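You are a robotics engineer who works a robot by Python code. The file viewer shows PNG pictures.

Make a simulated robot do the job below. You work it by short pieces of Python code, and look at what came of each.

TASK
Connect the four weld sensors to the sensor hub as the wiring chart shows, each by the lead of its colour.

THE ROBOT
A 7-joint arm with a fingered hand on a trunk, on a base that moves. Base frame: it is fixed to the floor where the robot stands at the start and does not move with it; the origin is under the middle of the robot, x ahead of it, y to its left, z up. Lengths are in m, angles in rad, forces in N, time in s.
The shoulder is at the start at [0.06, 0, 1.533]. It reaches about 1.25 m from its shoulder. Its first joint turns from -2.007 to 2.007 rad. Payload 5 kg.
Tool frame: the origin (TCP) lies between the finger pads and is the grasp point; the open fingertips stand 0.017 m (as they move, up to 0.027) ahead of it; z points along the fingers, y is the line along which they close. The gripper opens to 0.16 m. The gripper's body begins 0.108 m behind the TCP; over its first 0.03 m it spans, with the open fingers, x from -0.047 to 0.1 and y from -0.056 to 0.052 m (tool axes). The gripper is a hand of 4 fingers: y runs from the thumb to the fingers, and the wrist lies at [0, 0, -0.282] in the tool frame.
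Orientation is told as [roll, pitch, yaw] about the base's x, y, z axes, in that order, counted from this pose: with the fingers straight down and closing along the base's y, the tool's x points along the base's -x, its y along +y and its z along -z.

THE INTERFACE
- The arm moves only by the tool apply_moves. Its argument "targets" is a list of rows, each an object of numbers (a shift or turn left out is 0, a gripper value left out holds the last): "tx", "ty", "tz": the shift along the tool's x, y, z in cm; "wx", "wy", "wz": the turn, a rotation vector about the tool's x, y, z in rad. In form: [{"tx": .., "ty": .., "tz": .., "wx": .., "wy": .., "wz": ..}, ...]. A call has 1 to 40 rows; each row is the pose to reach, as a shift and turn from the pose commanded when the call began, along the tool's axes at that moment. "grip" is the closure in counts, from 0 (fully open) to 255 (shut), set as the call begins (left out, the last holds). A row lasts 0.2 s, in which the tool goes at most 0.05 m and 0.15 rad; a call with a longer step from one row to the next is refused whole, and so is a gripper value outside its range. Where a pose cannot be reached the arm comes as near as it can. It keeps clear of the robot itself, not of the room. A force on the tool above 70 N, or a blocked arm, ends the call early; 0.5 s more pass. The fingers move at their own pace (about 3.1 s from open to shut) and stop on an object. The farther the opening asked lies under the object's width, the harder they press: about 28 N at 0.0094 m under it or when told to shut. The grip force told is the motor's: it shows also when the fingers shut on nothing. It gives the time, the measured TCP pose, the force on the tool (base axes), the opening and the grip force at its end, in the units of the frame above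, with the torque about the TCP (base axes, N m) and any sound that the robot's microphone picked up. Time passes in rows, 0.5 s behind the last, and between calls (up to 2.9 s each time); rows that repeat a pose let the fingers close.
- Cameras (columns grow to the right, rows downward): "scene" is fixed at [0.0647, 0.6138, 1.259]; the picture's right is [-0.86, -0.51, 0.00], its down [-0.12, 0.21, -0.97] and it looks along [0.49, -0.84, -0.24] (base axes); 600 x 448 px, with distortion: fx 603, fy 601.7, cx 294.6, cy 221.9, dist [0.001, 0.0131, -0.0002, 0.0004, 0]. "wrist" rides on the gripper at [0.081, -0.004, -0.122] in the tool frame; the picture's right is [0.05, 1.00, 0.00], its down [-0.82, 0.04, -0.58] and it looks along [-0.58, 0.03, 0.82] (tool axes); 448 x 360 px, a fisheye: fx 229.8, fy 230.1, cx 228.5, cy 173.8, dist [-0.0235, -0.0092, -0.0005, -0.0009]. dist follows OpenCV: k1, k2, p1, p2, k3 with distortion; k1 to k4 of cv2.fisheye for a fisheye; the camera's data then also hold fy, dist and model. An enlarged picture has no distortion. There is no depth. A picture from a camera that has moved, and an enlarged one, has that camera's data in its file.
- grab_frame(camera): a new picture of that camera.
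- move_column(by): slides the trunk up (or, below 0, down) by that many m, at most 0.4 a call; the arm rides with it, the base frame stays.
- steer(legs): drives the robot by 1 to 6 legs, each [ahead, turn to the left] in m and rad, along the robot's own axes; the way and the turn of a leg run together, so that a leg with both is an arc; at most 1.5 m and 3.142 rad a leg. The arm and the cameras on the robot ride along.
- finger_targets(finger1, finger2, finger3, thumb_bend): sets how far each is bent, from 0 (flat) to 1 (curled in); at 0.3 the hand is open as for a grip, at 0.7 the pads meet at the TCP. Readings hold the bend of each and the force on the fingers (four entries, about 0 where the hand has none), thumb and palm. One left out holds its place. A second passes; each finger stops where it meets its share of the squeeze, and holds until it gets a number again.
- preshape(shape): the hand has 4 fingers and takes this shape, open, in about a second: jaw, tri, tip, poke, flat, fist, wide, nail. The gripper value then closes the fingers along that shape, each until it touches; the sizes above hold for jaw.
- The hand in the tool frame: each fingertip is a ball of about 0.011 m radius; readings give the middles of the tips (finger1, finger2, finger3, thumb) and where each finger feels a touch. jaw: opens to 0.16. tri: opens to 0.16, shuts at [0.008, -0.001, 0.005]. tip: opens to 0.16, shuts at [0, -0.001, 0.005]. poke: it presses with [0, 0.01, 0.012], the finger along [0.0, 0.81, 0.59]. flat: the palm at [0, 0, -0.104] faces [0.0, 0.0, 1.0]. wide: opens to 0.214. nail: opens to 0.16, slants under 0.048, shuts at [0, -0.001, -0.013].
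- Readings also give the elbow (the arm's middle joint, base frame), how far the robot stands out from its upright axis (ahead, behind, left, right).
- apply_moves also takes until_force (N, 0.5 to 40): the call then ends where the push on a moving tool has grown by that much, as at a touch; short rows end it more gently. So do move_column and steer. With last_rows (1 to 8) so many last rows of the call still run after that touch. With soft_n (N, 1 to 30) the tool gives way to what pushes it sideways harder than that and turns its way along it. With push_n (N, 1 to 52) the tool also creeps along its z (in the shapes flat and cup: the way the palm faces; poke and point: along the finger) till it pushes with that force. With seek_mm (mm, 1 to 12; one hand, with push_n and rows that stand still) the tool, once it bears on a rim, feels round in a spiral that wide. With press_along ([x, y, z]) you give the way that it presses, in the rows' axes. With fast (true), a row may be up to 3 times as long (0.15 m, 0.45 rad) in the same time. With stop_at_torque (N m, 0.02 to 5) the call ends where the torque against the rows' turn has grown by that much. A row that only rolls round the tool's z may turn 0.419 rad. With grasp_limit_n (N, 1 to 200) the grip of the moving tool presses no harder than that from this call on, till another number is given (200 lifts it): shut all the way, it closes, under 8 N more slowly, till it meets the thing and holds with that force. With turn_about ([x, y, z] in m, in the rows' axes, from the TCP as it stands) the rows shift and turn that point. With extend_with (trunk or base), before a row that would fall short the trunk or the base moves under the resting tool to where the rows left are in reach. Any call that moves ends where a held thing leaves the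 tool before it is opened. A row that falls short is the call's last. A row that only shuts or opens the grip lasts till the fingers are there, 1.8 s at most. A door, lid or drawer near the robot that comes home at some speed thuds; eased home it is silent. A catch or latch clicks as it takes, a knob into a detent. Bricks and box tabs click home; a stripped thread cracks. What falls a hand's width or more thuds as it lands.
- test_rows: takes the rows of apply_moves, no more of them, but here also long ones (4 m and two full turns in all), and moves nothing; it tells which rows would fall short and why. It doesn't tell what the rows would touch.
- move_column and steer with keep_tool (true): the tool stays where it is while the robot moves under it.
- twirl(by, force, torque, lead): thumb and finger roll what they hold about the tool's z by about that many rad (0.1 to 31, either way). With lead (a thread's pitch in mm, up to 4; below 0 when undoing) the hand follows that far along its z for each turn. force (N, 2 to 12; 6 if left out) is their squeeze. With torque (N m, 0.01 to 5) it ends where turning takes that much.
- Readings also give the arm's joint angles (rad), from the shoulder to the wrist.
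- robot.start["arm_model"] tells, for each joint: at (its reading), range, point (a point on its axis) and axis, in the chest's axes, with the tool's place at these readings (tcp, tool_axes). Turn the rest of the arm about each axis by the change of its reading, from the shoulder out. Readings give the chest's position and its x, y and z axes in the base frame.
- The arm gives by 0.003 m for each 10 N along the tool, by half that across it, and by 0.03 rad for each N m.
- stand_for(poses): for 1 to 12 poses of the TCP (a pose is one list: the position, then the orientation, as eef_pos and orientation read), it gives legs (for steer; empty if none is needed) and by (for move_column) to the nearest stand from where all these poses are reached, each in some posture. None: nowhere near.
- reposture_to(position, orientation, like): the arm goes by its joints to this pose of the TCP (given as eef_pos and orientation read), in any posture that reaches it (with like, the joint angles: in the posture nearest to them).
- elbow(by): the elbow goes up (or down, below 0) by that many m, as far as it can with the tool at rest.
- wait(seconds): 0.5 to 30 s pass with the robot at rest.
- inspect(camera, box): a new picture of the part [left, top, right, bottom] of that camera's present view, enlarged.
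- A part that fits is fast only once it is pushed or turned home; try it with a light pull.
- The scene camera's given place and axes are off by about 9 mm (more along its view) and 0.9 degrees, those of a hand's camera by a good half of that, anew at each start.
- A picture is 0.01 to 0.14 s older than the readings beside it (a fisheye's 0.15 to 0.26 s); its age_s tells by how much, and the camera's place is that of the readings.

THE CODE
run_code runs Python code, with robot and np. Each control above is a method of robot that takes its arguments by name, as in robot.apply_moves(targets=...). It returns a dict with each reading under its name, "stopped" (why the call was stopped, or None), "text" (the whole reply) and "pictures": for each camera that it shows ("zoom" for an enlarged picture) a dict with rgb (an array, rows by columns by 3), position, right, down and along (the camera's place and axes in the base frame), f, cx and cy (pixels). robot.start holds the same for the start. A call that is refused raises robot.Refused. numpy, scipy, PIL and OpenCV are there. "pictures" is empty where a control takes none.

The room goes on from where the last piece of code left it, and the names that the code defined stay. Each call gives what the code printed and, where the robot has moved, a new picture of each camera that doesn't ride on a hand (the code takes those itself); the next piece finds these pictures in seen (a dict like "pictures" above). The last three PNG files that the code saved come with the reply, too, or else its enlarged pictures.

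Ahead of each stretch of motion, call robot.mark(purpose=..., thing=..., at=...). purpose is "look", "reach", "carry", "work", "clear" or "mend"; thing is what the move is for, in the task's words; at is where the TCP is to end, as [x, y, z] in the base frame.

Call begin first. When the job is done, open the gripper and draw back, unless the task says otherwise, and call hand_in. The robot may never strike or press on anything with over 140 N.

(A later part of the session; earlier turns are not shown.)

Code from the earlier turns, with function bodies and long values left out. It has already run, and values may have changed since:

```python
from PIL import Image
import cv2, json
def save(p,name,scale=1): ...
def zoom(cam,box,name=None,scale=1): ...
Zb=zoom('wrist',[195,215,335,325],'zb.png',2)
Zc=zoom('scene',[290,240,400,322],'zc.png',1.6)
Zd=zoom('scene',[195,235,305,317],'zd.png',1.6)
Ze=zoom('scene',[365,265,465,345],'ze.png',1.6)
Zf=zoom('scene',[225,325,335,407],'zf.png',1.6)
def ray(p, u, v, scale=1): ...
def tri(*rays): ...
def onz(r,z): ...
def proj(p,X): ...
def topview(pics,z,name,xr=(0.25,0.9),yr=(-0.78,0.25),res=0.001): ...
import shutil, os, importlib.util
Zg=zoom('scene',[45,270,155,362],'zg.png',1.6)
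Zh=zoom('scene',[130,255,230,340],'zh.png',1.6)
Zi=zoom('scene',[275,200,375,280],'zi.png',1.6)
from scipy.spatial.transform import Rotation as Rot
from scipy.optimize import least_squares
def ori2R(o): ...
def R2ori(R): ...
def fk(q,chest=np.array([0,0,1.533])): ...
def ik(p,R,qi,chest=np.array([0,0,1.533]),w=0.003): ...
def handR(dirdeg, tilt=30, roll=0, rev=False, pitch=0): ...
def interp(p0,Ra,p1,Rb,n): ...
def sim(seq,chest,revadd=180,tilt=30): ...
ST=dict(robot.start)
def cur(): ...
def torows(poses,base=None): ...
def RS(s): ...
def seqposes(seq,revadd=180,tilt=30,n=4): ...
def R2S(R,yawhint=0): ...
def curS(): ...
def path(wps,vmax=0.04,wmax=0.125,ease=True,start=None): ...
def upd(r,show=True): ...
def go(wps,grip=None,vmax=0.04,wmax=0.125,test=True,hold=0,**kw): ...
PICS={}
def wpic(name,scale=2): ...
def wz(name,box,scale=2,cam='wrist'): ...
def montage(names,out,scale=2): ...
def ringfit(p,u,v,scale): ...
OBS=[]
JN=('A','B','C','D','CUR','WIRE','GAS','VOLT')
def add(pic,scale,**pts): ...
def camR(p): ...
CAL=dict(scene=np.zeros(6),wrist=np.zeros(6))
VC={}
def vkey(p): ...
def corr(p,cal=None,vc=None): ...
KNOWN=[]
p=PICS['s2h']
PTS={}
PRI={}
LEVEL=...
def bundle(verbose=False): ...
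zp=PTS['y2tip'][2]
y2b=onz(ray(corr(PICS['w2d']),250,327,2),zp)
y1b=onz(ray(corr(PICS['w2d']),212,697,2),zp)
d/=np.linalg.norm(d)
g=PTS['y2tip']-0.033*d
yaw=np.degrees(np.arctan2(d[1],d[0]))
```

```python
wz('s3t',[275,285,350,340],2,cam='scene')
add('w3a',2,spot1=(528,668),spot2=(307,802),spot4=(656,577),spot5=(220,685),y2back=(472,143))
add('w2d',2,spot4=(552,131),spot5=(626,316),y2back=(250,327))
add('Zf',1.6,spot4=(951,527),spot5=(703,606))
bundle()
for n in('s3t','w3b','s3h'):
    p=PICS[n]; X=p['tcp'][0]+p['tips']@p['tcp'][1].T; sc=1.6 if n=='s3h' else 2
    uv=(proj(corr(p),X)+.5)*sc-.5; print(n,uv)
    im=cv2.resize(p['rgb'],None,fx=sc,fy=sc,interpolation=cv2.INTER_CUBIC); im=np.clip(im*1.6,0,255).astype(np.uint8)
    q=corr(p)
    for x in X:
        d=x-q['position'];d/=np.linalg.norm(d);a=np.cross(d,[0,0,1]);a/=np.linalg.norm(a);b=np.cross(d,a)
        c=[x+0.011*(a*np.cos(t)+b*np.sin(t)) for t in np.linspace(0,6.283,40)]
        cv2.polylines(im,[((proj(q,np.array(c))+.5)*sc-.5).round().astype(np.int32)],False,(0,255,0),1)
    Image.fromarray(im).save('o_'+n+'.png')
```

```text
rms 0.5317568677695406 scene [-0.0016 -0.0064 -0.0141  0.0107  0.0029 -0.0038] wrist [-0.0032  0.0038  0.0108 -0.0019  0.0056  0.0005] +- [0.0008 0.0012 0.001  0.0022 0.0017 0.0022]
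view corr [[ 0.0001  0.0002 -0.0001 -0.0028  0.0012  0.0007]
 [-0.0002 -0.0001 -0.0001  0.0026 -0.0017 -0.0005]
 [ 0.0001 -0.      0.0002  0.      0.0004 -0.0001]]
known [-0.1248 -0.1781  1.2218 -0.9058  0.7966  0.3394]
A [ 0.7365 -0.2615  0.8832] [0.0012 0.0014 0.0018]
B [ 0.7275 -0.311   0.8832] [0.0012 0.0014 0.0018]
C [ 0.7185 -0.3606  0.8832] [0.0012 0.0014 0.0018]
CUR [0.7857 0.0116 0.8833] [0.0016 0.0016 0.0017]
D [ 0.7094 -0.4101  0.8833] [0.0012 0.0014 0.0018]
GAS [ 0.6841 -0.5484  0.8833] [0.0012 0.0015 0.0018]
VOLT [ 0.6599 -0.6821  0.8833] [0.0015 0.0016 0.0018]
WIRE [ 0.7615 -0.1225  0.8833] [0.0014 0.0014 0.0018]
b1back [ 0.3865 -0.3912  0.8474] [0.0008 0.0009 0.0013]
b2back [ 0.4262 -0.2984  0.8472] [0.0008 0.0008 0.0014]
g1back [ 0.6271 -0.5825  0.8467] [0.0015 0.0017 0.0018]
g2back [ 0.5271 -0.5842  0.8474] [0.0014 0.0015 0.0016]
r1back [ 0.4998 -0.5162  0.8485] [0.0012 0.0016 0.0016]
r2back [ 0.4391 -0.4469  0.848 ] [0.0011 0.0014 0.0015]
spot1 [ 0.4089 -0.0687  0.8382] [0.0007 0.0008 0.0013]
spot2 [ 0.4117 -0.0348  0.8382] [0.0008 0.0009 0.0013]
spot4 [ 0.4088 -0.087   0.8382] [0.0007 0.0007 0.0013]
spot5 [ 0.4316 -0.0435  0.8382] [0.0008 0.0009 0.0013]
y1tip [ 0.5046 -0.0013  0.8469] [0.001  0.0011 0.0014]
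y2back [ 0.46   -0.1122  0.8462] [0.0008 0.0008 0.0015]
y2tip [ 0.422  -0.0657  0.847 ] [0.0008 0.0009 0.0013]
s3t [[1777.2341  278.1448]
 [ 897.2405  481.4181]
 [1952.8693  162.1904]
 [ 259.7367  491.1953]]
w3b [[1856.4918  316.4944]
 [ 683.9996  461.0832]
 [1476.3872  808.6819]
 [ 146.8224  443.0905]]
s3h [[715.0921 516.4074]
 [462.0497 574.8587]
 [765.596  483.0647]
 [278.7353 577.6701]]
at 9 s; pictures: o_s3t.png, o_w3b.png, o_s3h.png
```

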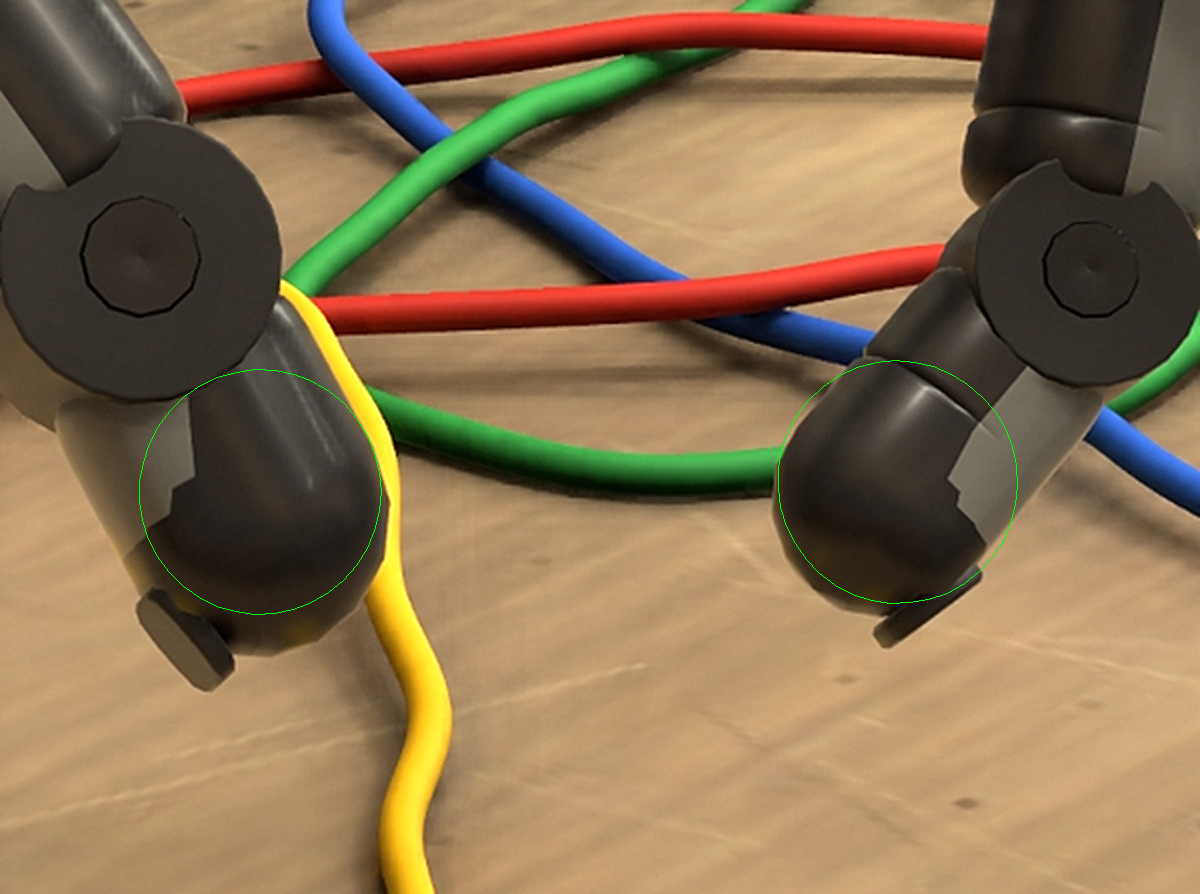

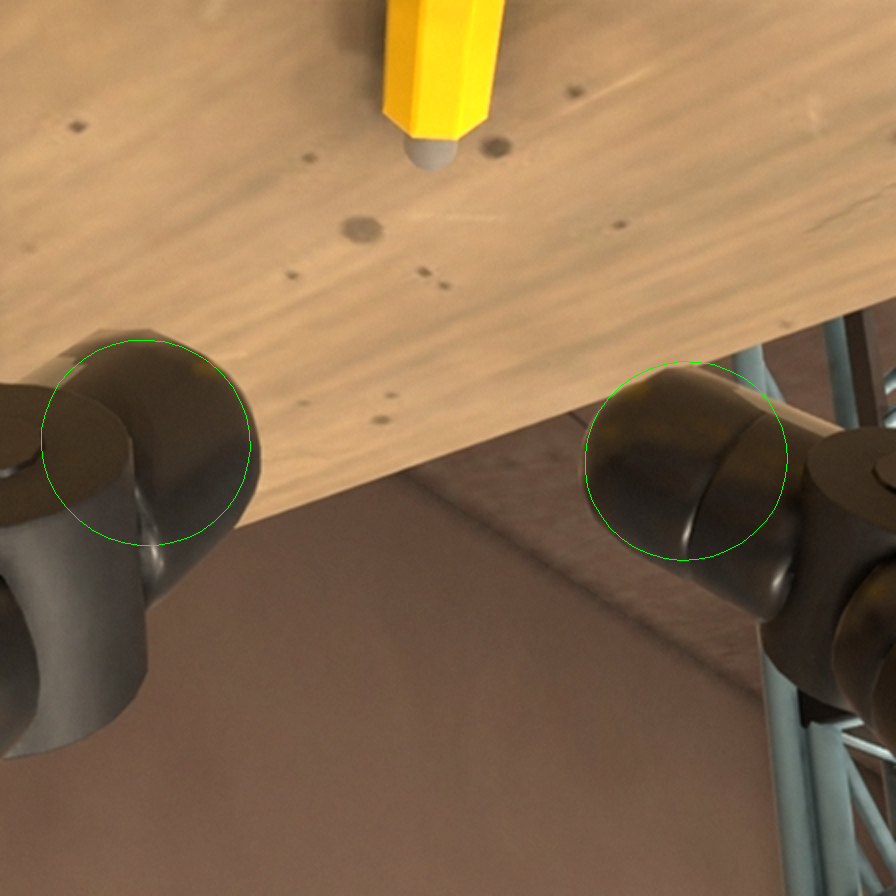

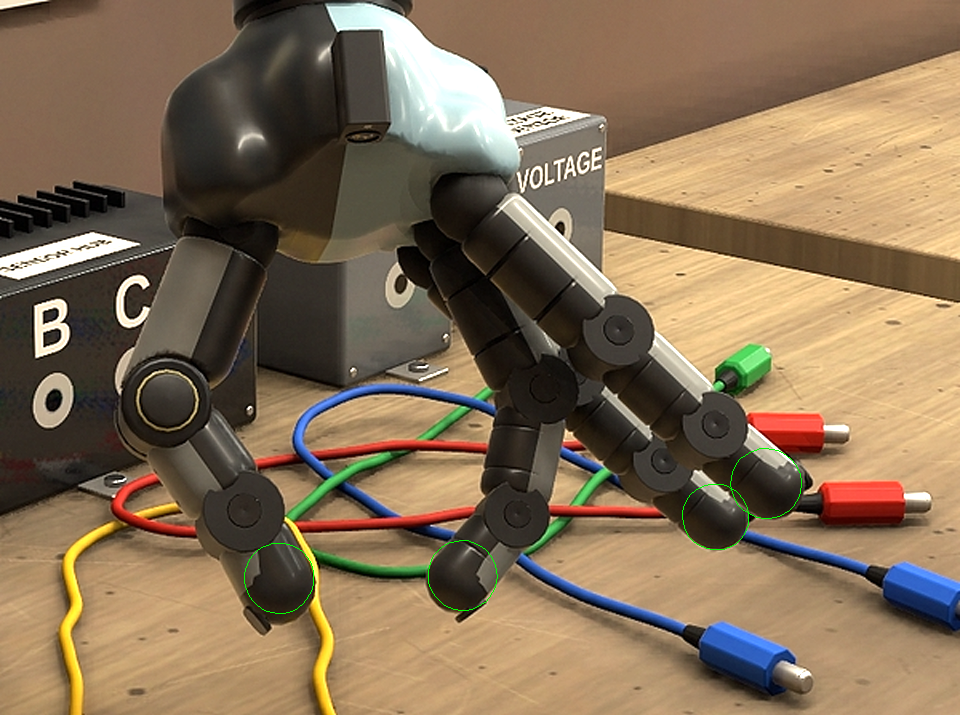

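```python
PD=dict(D=0.018,L=0.036,ch=0.002,pin=0.012,pr=0.0045)
def plugframe(x):
    # x: front face centre(3), yaw, pitch(up), roll
    return np.array(x[:3]),Rot.from_euler('ZYX',[x[3],-x[4],x[5]]).as_matrix()
def plugverts(x,d=None):
    d=d or PD; c,R=plugframe(x); a=np.arange(8)*np.pi/4+np.pi/8; r=d['D']/2/np.cos(np.pi/8)
    V=np.concatenate([np.stack([np.full(8,xx),rr*np.cos(a),rr*np.sin(a)],1) for xx,rr in((0,r),(-d['L']+d['ch'],r),(-d['L'],r-d['ch']))])
    return c+V@R.T
def cmask(rgb,col):
    h=cv2.cvtColor(cv2.GaussianBlur(rgb,(0,0),0.7),cv2.COLOR_RGB2HSV).astype(int);H,S,V=h[...,0],h[...,1],h[...,2]
    if col=='y': return (H>12)&(H<32)&(S>185)&(V>55)
    if col=='r': return ((H<7)|(H>172))&(S>165)&(V>40)
    if col=='g': return (H>42)&(H<85)&(S>100)&(V>25)
    if col=='b': return (H>98)&(H<130)&(S>100)&(V>30)
def bodycontour(p,col,x):
    m=cmask(p['rgb'],col).astype(np.uint8); uv=proj(corr(p),plugverts(x))
    hull=cv2.convexHull(uv.astype(np.float32)); w=min(cv2.minAreaRect(hull)[1])
    k=max(3,int(w*0.33)|1); mo=cv2.morphologyEx(m,cv2.MORPH_OPEN,cv2.getStructuringElement(cv2.MORPH_ELLIPSE,(k,k)))
    n,lab=cv2.connectedComponents(mo); hm=np.zeros_like(m); cv2.fillConvexPoly(hm,hull.round().astype(np.int32),1)
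    hm=cv2.dilate(hm,np.ones((k,k),np.uint8))
    best=max(range(1,n),key=lambda i:((lab==i)&(hm>0)).sum())
    mm=(cv2.dilate((lab==best).astype(np.uint8),cv2.getStructuringElement(cv2.MORPH_ELLIPSE,(k//2|1,k//2|1)))>0)&(m>0)
    c=max(cv2.findContours(mm.astype(np.uint8),cv2.RETR_EXTERNAL,cv2.CHAIN_APPROX_NONE)[0],key=len)[:,0,:].astype(float)
    hh,ww=m.shape; c=c[(c[:,0]>1)&(c[:,0]<ww-2)&(c[:,1]>1)&(c[:,1]<hh-2)]
    return c[::max(1,len(c)//150)]
from scipy.spatial import ConvexHull
def sdist(uv,c):
    E=ConvexHull(uv).equations
    return (c@E[:,:2].T+E[:,2]).max(1)+0.5
def fitplug(names,col,x0,free=(0,1,3),dims=False,prior=None,show=True):
    x0=np.array(x0,float); free=list(free); C=[bodycontour(PICS[n],col,x0) for n in names]; Q=[corr(PICS[n]) for n in names]
    def un(v):
        x=x0.copy(); x[free]=v[:len(free)]; d=dict(PD)
        if dims: d.update(D=v[-3],L=v[-2],ch=v[-1])
        return x,d
    def f(v):
        x,d=un(v); V=plugverts(x,d); out=[]
        for q,c in zip(Q,C):
            mmpp=1000*((V.mean(0)-q['position'])@q['along'])/q['f']; s=sdist(proj(q,V),c)*mmpp/0.2
            out.append(s)
        if prior is not None: out.append(prior(x))
        return np.concatenate(out)
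    v=np.r_[x0[free],[PD['D'],PD['L'],PD['ch']] if dims else []]
    xs=np.r_[np.array([.001,.001,.001,.03,.03,.1])[free],[.001]*3 if dims else []]
    for loss,fs in(('soft_l1',3),('cauchy',1.5)): s=least_squares(f,v,loss=loss,f_scale=fs,x_scale=xs); v=s.x
    x,d=un(v); print('plug',x[:3],np.round(np.degrees(x[3:]),1),'inl %.2f'%np.mean(np.abs(s.fun)<2),d if dims else '')
    if show: overlay(names,x,d,C)
    return x
def overlay(names,x,d=None,C=None,extra=None,out='ov.png',sc=1.5):
    ims=[];d=d or PD
    for i,n in enumerate(names):
        p=PICS[n];q=corr(p); im=cv2.resize(p['rgb'],None,fx=sc,fy=sc,interpolation=cv2.INTER_CUBIC); im=np.clip(im*1.3,0,255).astype(np.uint8)
        def pl(X,colr,closed=True): cv2.polylines(im,[(((proj(q,X)+.5)*sc-.5)*16).round().astype(np.int32)],closed,colr,1,cv2.LINE_AA,4)
        if x is not None:
            V=plugverts(x,d); c,R=plugframe(x)
            for k in range(2): pl(V[8*k:8*k+8],(255,0,255))
            for k in range(8): pl(V[[k,k+8,k+16]],(255,0,255),False)
            t=np.linspace(0,6.283,24); pl(c+np.stack([t*0+d['pin'],d['pr']*np.cos(t),d['pr']*np.sin(t)],1)@R.T,(0,255,255))
            pl(c+np.stack([t*0-d['L']-0.012,.003*np.cos(t),.003*np.sin(t)],1)@R.T,(0,255,255))
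        if C is not None:
            for u in C[i]: cv2.circle(im,tuple(((u+.5)*sc-.5).round().astype(int).tolist()),1,(255,255,255),-1)
        for X in (extra or []): pl(X,(0,255,0))
        ims.append(im)
    H=max(i.shape[0] for i in ims); Image.fromarray(np.concatenate([np.pad(i,((0,H-i.shape[0]),(0,0),(0,0))) for i in ims],1)).save(out)
ZT=0.8382
d=PTS['y2tip']-PTS['y2back'];d/=np.linalg.norm(d)
x=np.r_[PTS['y2tip']-0.012*d,np.arctan2(d[1],d[0]),0,0]
xy2=fitplug(['w3a','Zf'],'y',x,free=(0,1,2,3,4,5),dims=True)
```

```text
plug [ 0.4306 -0.0762  0.8464] [129.6  -3.1 -23.2] inl 0.56 {'D': np.float64(0.01611928550988101), 'L': np.float64(0.03023235074258779), 'ch': np.float64(-7.049888363159039e-11), 'pin': 0.012, 'pr': 0.0045}
at 9 s; pictures: ov.png
```

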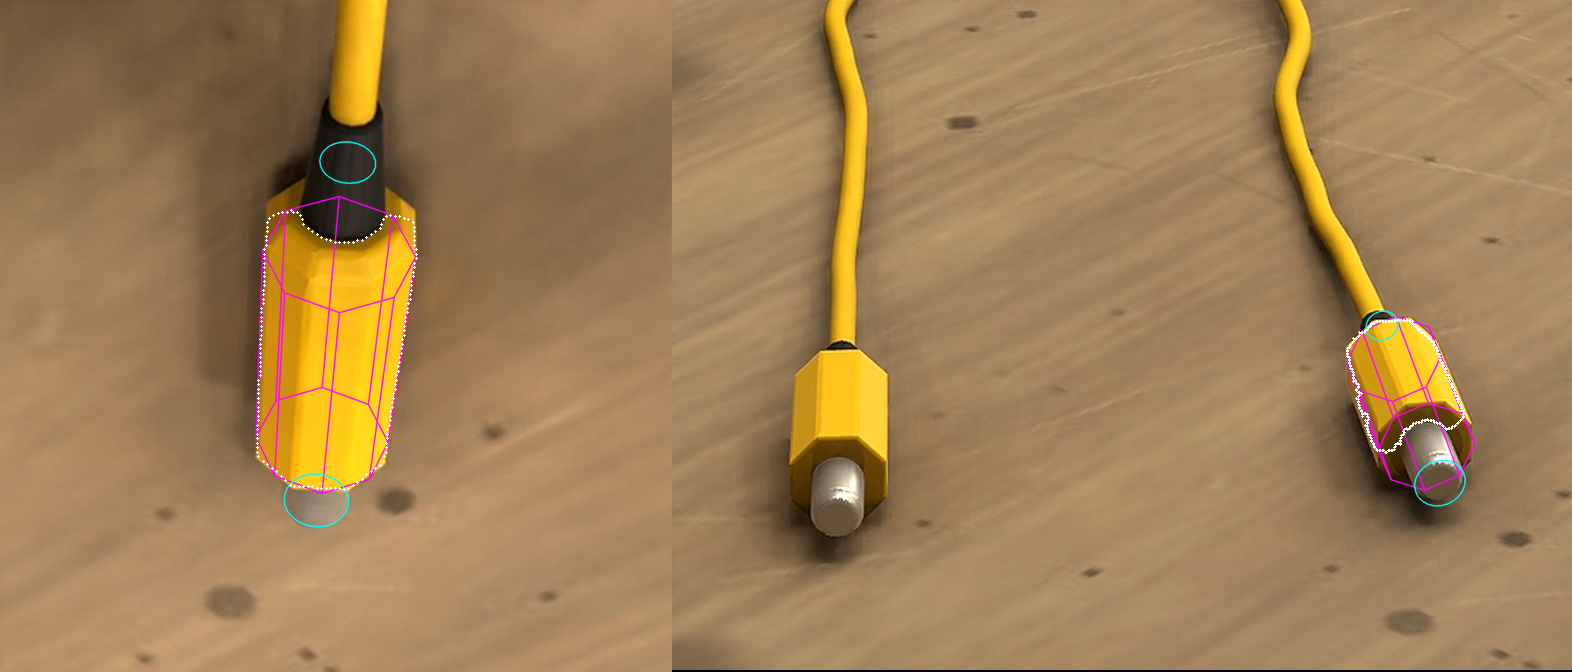

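```python
def cmask(rgb,col):
    h=cv2.cvtColor(cv2.GaussianBlur(rgb,(0,0),0.7),cv2.COLOR_RGB2HSV).astype(int);H,S,V=h[...,0],h[...,1],h[...,2]
    if col=='y': return (H>12)&(H<32)&(S>165)&(V>35)
    if col=='r': return ((H<7)|(H>172))&(S>160)&(V>35)
    if col=='g': return (H>42)&(H<85)&(S>90)&(V>22)
    if col=='b': return (H>98)&(H<130)&(S>90)&(V>25)
def bodycontour(p,col,x):
    m=cmask(p['rgb'],col).astype(np.uint8); uv=proj(corr(p),plugverts(x))
    hull=cv2.convexHull(uv.astype(np.float32)); w=min(cv2.minAreaRect(hull)[1])
    k=max(3,int(w*0.36)|1); mo=cv2.morphologyEx(m,cv2.MORPH_OPEN,cv2.getStructuringElement(cv2.MORPH_ELLIPSE,(k,k)))
    n,lab=cv2.connectedComponents(mo); hm=np.zeros_like(m); cv2.fillConvexPoly(hm,hull.round().astype(np.int32),1)
    hm=cv2.dilate(hm,np.ones((k,k),np.uint8))
    best=max(range(1,n),key=lambda i:((lab==i)&(hm>0)).sum())
    mm=((cv2.dilate((lab==best).astype(np.uint8),cv2.getStructuringElement(cv2.MORPH_ELLIPSE,(k*2|1,k*2|1)))>0)&(m>0)).astype(np.uint8)
    mm=cv2.morphologyEx(mm,cv2.MORPH_OPEN,np.ones((3,3),np.uint8))
    c=max(cv2.findContours(mm,cv2.RETR_EXTERNAL,cv2.CHAIN_APPROX_NONE)[0],key=cv2.contourArea)
    H=cv2.convexHull(c); keep=np.array([cv2.pointPolygonTest(H,(float(a),float(b)),True)<max(2,0.03*w) for a,b in c[:,0,:]])
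    c=c[keep][:,0,:].astype(float)
    hh,ww=m.shape; c=c[(c[:,0]>1)&(c[:,0]<ww-2)&(c[:,1]>1)&(c[:,1]<hh-2)]
    return c[::max(1,len(c)//150)]
def fromback(b,deg): 
    a=np.radians(deg); return np.r_[b+0.048*np.array([np.cos(a),np.sin(a),0]),a,0,0]
xb2=fitplug(['w2e','Ze'],'b',fromback(PTS['b2back'],158),free=(0,1,2,3),dims=True); os.rename('ov.png','ov1.png')
xy2=fitplug(['w3a','w2d'],'y',x,free=(0,1,2,3),dims=True)
```

```text
plug [ 0.383  -0.2825  0.8473] [159.7   0.    0. ] inl 0.77 {'D': np.float64(0.015641838382758733), 'L': np.float64(0.03432925140561892), 'ch': np.float64(0.0026510807004747512), 'pin': 0.012, 'pr': 0.0045}
plug [ 0.4306 -0.076   0.8461] [129.2   0.    0. ] inl 0.95 {'D': np.float64(0.01754294996699818), 'L': np.float64(0.03439941630592167), 'ch': np.float64(0.002338989829130328), 'pin': 0.012, 'pr': 0.0045}
at 9 s; pictures: ov1.png, ov.png
```

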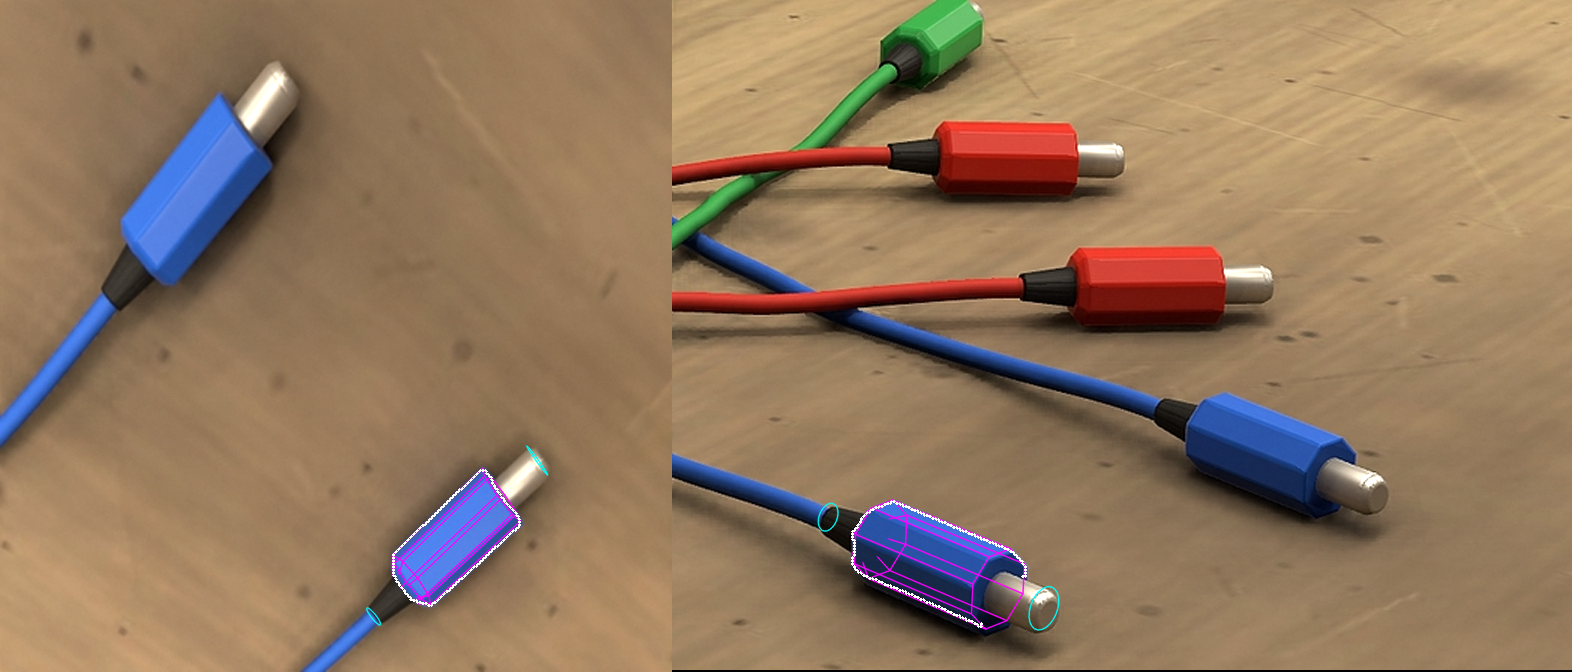

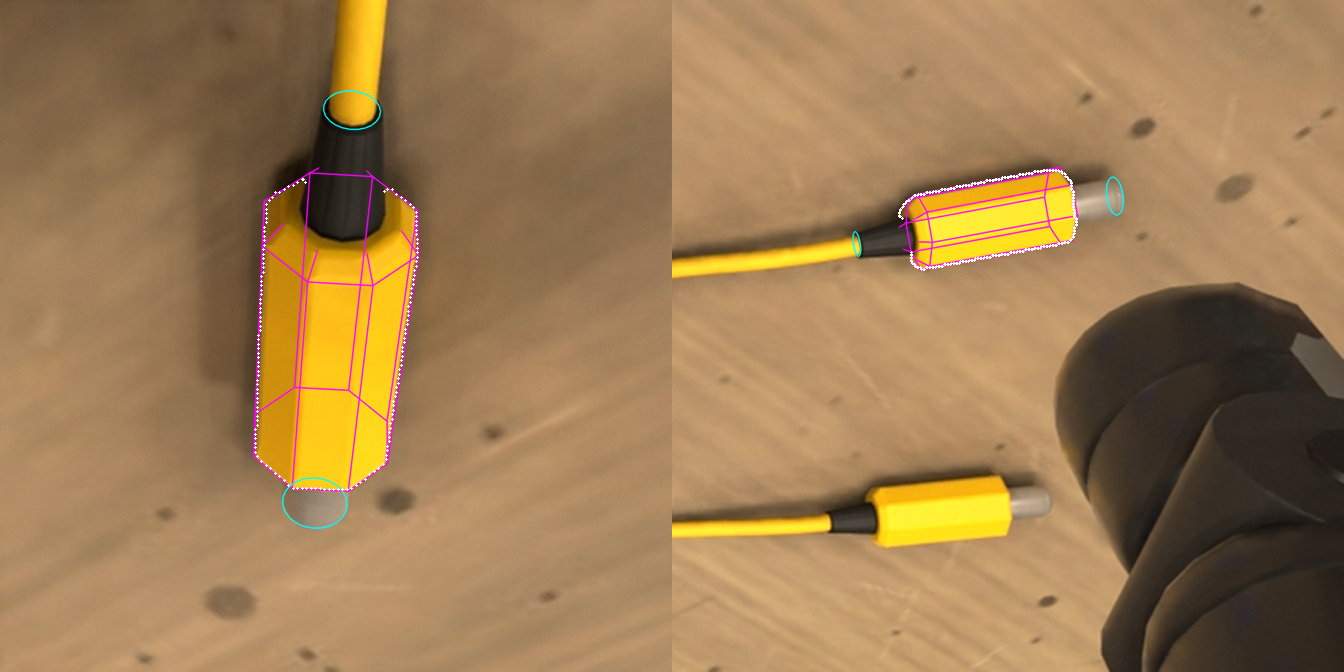

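```python
PD.update(D=0.0175,L=0.0345,ch=0.0022)
PINCH=np.array([0,-0.001,0.0055])
def graspTCP(x,S,back=0.020,h=0.015):
    c,R=plugframe(x); P=c-back*R[:,0]; P[2]=ZT+h
    return P-RS(S)@PINCH
S=(np.degrees(xy2[3]),30,0); g=graspTCP(xy2,S); print(g)
go([(g+[0,0,0.03],S),(g+[0,0,0.005],S)],grip=210)
p,s=curS()
go([(g+[0,0,-0.005],S)],vmax=0.0015,until_force=2.5,test=False)
print(ST['fingertips'],ST['finger forces'])
wz('w4a',[170,95,300,215]); wz('s4',[265,315,375,400],1.6,cam='scene')
```

```text
[ 0.4443 -0.0943  0.858 ]
t 10.0 pos [ 0.4425 -0.0924  0.8631] S [129.7  30.1  -0.3] F [-0.4, 0.0, -0.6] M [-0.02, 0.01, -0.04] w 0.0271 gf 0.0 q [0.346, 1.417, -0.059, 1.791, -2.461, -0.506, -1.754] stop None
   > joints allow a turn about the tool's z of: [5.061, -1.571]
t 11.4 pos [ 0.4431 -0.0933  0.8592] S [129.4  29.9  -0.2] F [0.3, -0.4, 0.5] M [0.02, 0.02, -0.02] w 0.0283 gf 0.1 q [0.346, 1.422, -0.061, 1.784, -2.456, -0.503, -1.752] stop stopped in row 5: the force on the tool changed by as much as was asked; the commanded pose now lies on the row's line, as far along as the tool got
   > touch: [-, -, -, [0.008, -0.0301, 0.0189]]
   > joints allow a turn about the tool's z of: [5.061, -1.571]
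   > stopped in row 5: the force on the tool changed by as much as was asked; the commanded pose now lies on the row's line, as far along as the tool got
[[0.0304, 0.1249, -0.0158], [-0.0009, 0.0247, 0.0063], [-0.0299, 0.1222, -0.0123], [-0.0002, -0.0264, 0.0038]] [0.0, 0.0, 0.0, 0.0, 0.5, 0.0]
at 11 s; pictures: scene, w4a.png, s4.png
```

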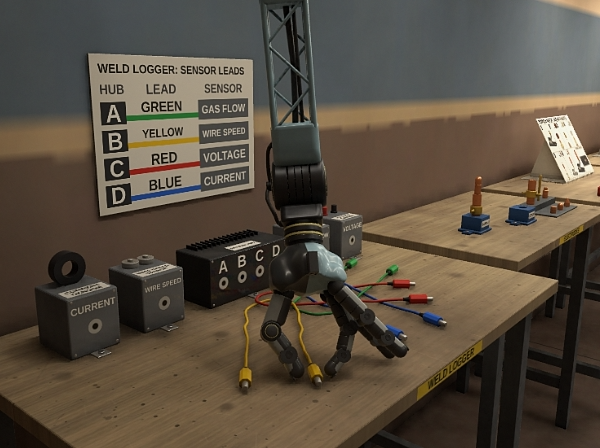

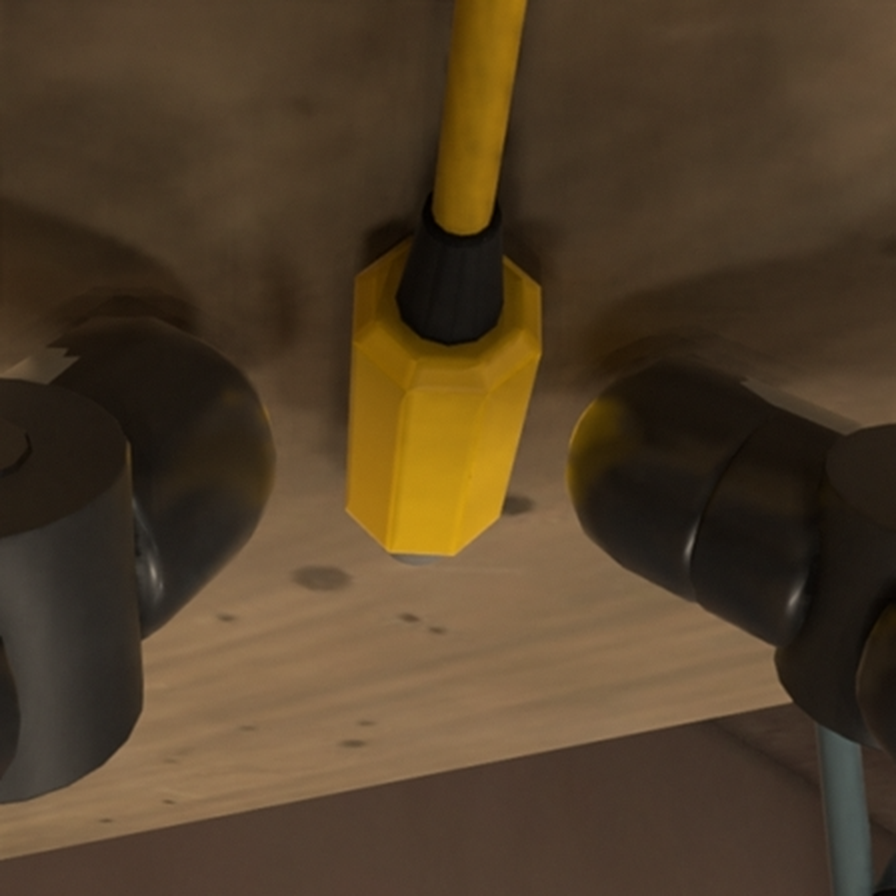

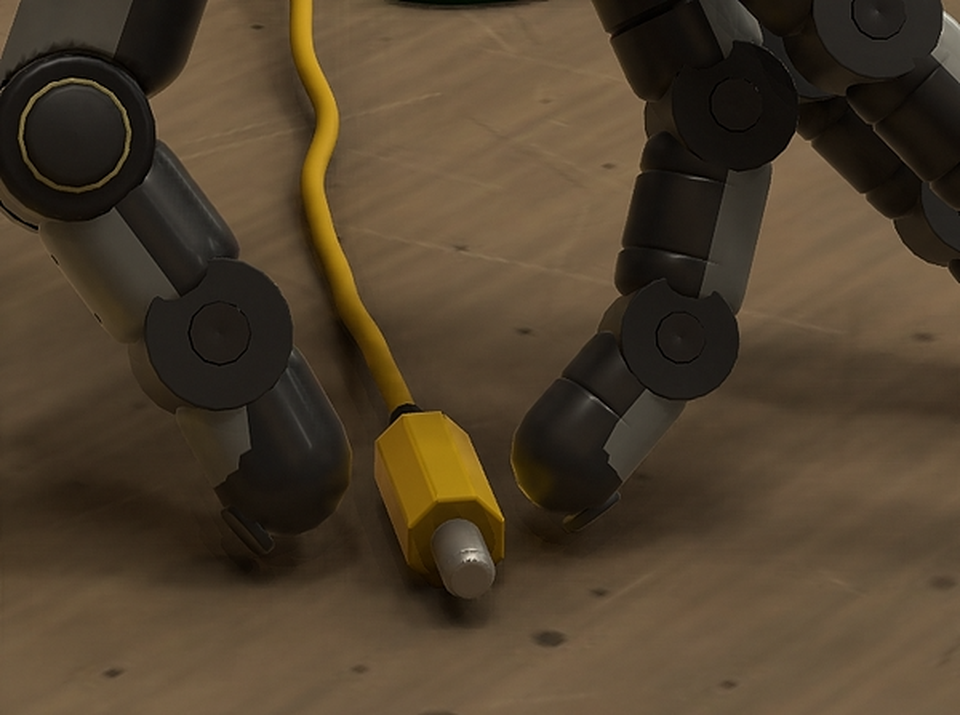

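```python
r=upd(robot.apply_moves(targets=[{}]*3,grip=255))
print(ST['fingertips'],ST['finger forces'])
wz('w5a',[170,95,300,215]); wz('s5',[265,315,375,400],1.6,cam='scene')
```

```text
t 13.5 pos [ 0.4438 -0.0926  0.8619] S [129.5  29.7   0.4] F [-0.5, -1.4, 5.2] M [-0.35, 0.25, 0.06] w 0.0123 gf 27.7 q [0.333, 1.421, -0.068, 1.785, -2.456, -0.504, -1.742] stop None
   > mean force: [0.06, -0.03, 2.52]
   > touch: [[0.0349, 0.1077, 0.0052], [0.0016, 0.0049, 0.0073], -, [0.0016, -0.0082, 0.0063]]
   > joints allow a turn about the tool's z of: [5.061, -1.571]
[[0.0301, 0.1077, -0.0015], [-0.0001, 0.0119, 0.0042], [-0.03, 0.1015, 0.0019], [0.0, -0.0161, 0.0023]] [3.9, 20.9, 0.0, 0.0, 20.6, 0.1]
at 14 s; pictures: scene, w5a.png, s5.png
```

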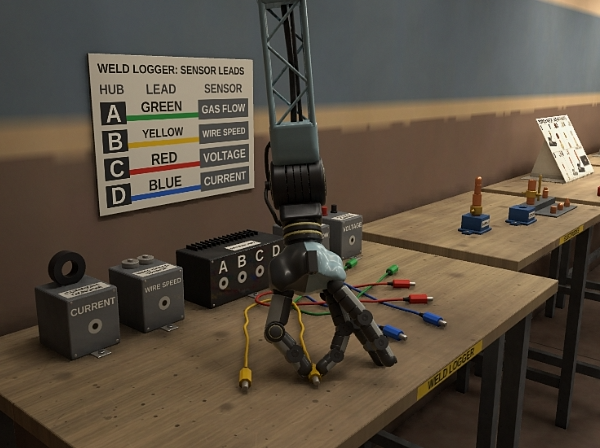

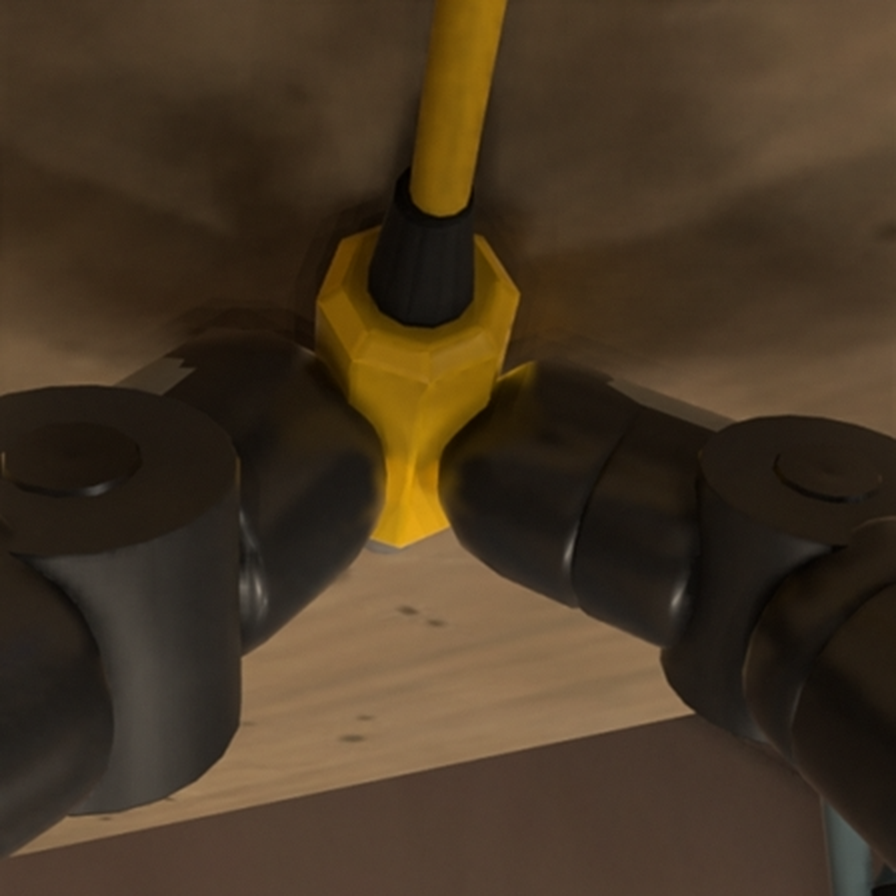

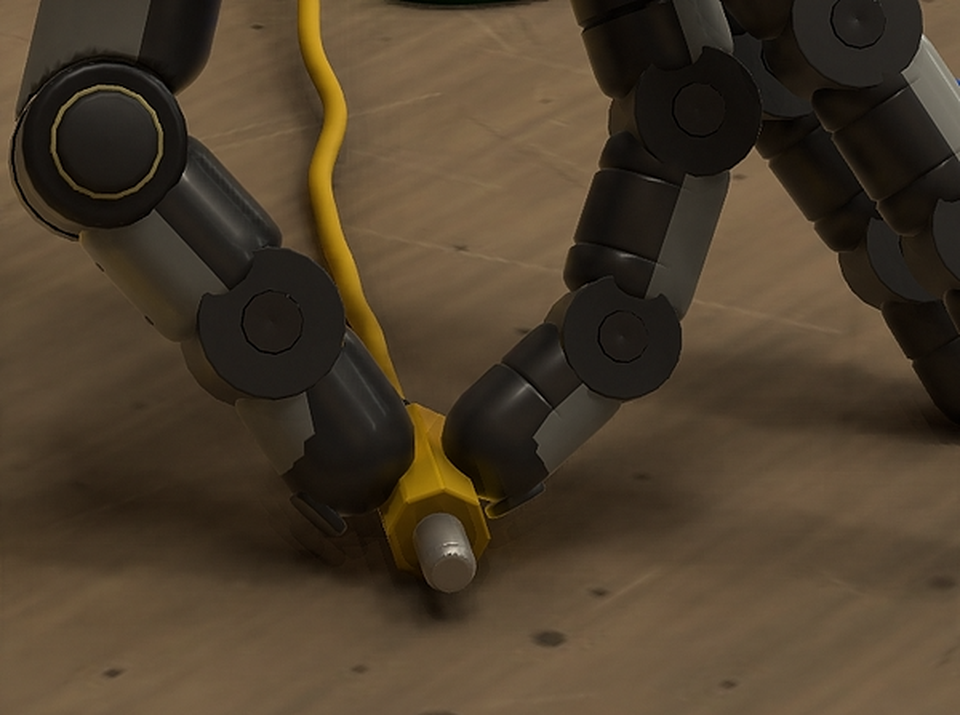

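```python
wz('s5z',[295,352,335,392],2,cam='scene')
x=xy2.copy(); x[5]=0.25
x5=fitplug(['w5a','s5z'],'y',x,free=(0,1,2,3,4,5))
p,R=cur(); c,Rp=plugframe(x5); print('plug mid in tool',R.T@(c-0.02*Rp[:,0]-p)); print(ST['bend'])
```

```text
plug [ 0.4344 -0.0757  0.8487] [117.    2.6 -30.9] inl 0.33 
plug mid in tool [0.0075 0.0007 0.012 ]
[0.16, 0.7, 0.21, 0.67]
at 14 s; pictures: s5z.png, ov.png
```

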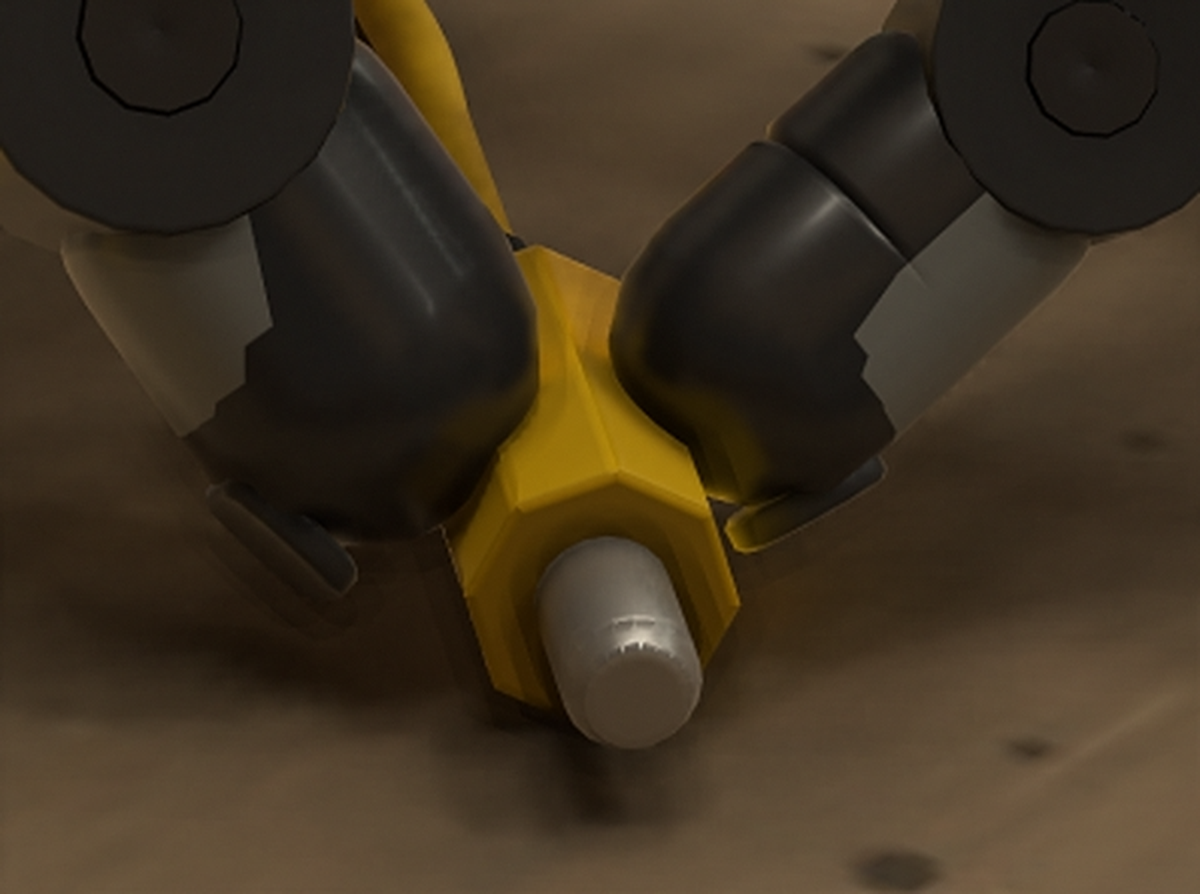

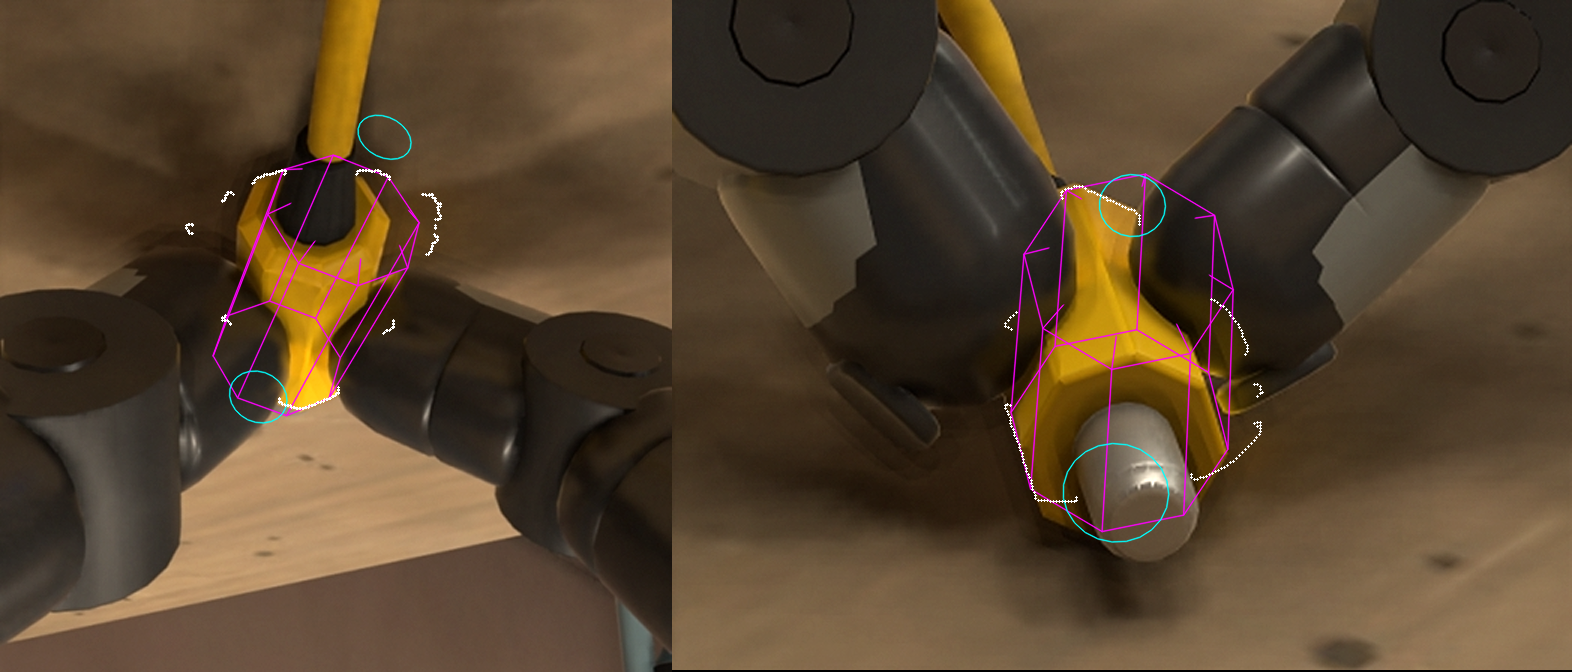

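```python
def mpt(k):
    r=PD['D']/2/np.cos(np.pi/8)
    if k=='tip': return np.array([PD['pin'],0,0])
    if k=='back': return np.array([-PD['L']-0.0122,0,0])
    if k=='rear': return np.array([-PD['L'],0,0])
    if k=='front': return np.zeros(3)
    a=k[1]*np.pi/4+np.pi/8
    return np.array([0 if k[0]=='f' else -PD['L']+PD['ch'],r*np.cos(a),r*np.sin(a)])
def fitpts(obs,x0,free=(0,1,2,3,4,5),prior=None,show=True):
    x0=np.array(x0,float);free=list(free)
    def f(v):
        x=x0.copy();x[free]=v;c,R=plugframe(x);out=[]
        for n,sc,k,u,w in obs:
            q=corr(PICS[n]);X=c+R@mpt(k);mm=1000*((X-q['position'])@q['along'])/q['f']
            out.append((proj(q,X)[0]-[(u+.5)/sc-.5,(w+.5)/sc-.5])*mm)
        if prior is not None: out.append(prior(x))
        return np.concatenate(out)
    s=least_squares(f,x0[free],x_scale=np.array([.001,.001,.001,.03,.03,.1])[free]); x=x0.copy();x[free]=s.x
    print('plug',x[:3],np.round(np.degrees(x[3:]),1),'res mm',np.round(s.fun,1))
    if show: overlay(list(dict.fromkeys(o[0] for o in obs)),x)
    return x
x=xy2.copy(); x[5]=-0.33
x5=fitpts([('s5z',2,'tip',642,692),('s5z',2,('f',2),616,472),('s5z',2,('f',0),739,606),('s5z',2,('f',3),518,508),('s5z',2,('f',4),468,598),('s5z',2,('f',5),497,690),
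 ('w5a',2,'back',442,192),('w5a',2,('r',2),430,382),('w5a',2,('r',0),520,295),('w5a',2,('r',4),316,305),('w5a',2,('f',2),400,547)],x)
c,Rp=plugframe(x5); print('plug mid in tool',R.T@(c-0.02*Rp[:,0]-p))
```

```text
plug [ 0.4332 -0.0757  0.847 ] [125.3  -1.4 -29.2] res mm [-0.5  0.3  1.  -0.1  1.1  0.4  0.3 -0.4 -0.  -0.4 -0.  -0.1 -0.1 -0.  -0.1  0.6  0.2 -0.1 -0.5 -0.7 -1.4 -0.2]
plug mid in tool [ 0.0073 -0.0013  0.0124]
at 14 s; pictures: ov.png
```

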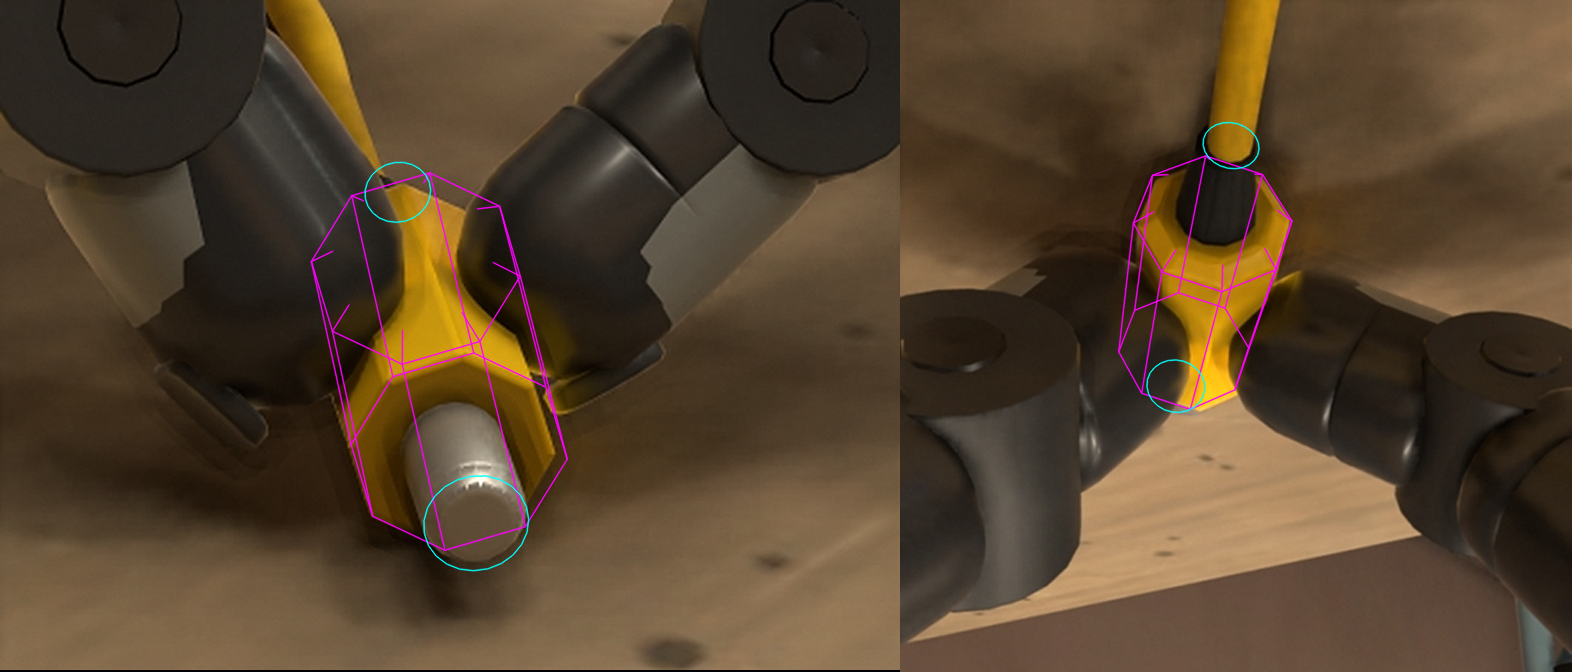

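```python
robot.mark(purpose='mend',thing='plug of the yellow lead',at=[0.444,-0.093,0.90])
p,s=curS()
upd(robot.apply_moves(targets=[{}],grip=205))
p,s=curS()
go([(p+[0,0,0.04],(s[0],22,0))])
upd(robot.preshape(shape='nail')); print(ST['fingertips'],ST['bend'])
upd(robot.apply_moves(targets=[{}]*8,grip=210)); print(ST['fingertips'],ST['bend'])
wz('w6a',[170,65,300,215]); wz('s6',[255,280,405,400],2,cam='scene')
```

```text
t 16.1 pos [ 0.4437 -0.0931  0.8623] S [129.3  29.5   1. ] F [-0.2, -0.2, -0.1] M [0.0, -0.06, 0.0] w 0.0312 gf 0.0 q [0.323, 1.419, -0.075, 1.785, -2.456, -0.506, -1.73] stop None
   > mean force: [0.22, -0.14, 1.31]
   > joints allow a turn about the tool's z of: [5.061, -1.571]
t 17.2 pos [ 0.443  -0.0942  0.9018] S [129.4  22.3  -0.9] F [-0.3, 1.1, 0.4] M [0.01, 0.05, 0.02] w 0.0311 gf 0.1 q [0.382, 1.306, -0.002, 1.951, -2.405, -0.298, -1.824] stop None
   > joints allow a turn about the tool's z of: [5.236, -1.571]
t 18.1 pos [ 0.4429 -0.0938  0.9016] S [129.6  22.6  -0.9] F [-0.4, 0.3, -0.5] M [0.01, -0.01, 0.01] w 0.16 gf 0.0 q [0.379, 1.306, -0.003, 1.95, -2.405, -0.302, -1.822] stop None
[[0.0308, 0.1242, -0.0151], [-0.0004, 0.0892, 0.0075], [-0.0301, 0.1239, -0.0144], [-0.0003, -0.0889, 0.0061]] [0.02, 0.31, 0.02, 0.31]
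t 22.3 pos [ 0.4429 -0.0938  0.9016] S [129.6  22.6  -0.9] F [-0.2, -0.1, 0.2] M [0.02, -0.04, -0.02] w 0.0297 gf 0.0 q [0.379, 1.306, -0.003, 1.95, -2.405, -0.302, -1.822] stop None
   > mean force: [0.04, -0.01, 0.15]
   > joints allow a turn about the tool's z of: [5.236, -1.571]
[[0.0308, 0.1242, -0.0151], [-0.0002, 0.0243, -0.0122], [-0.0301, 0.1239, -0.0144], [-0.0012, -0.0272, -0.014]] [0.02, 0.68, 0.02, 0.53]
at 22 s; pictures: scene, w6a.png, s6.png
```

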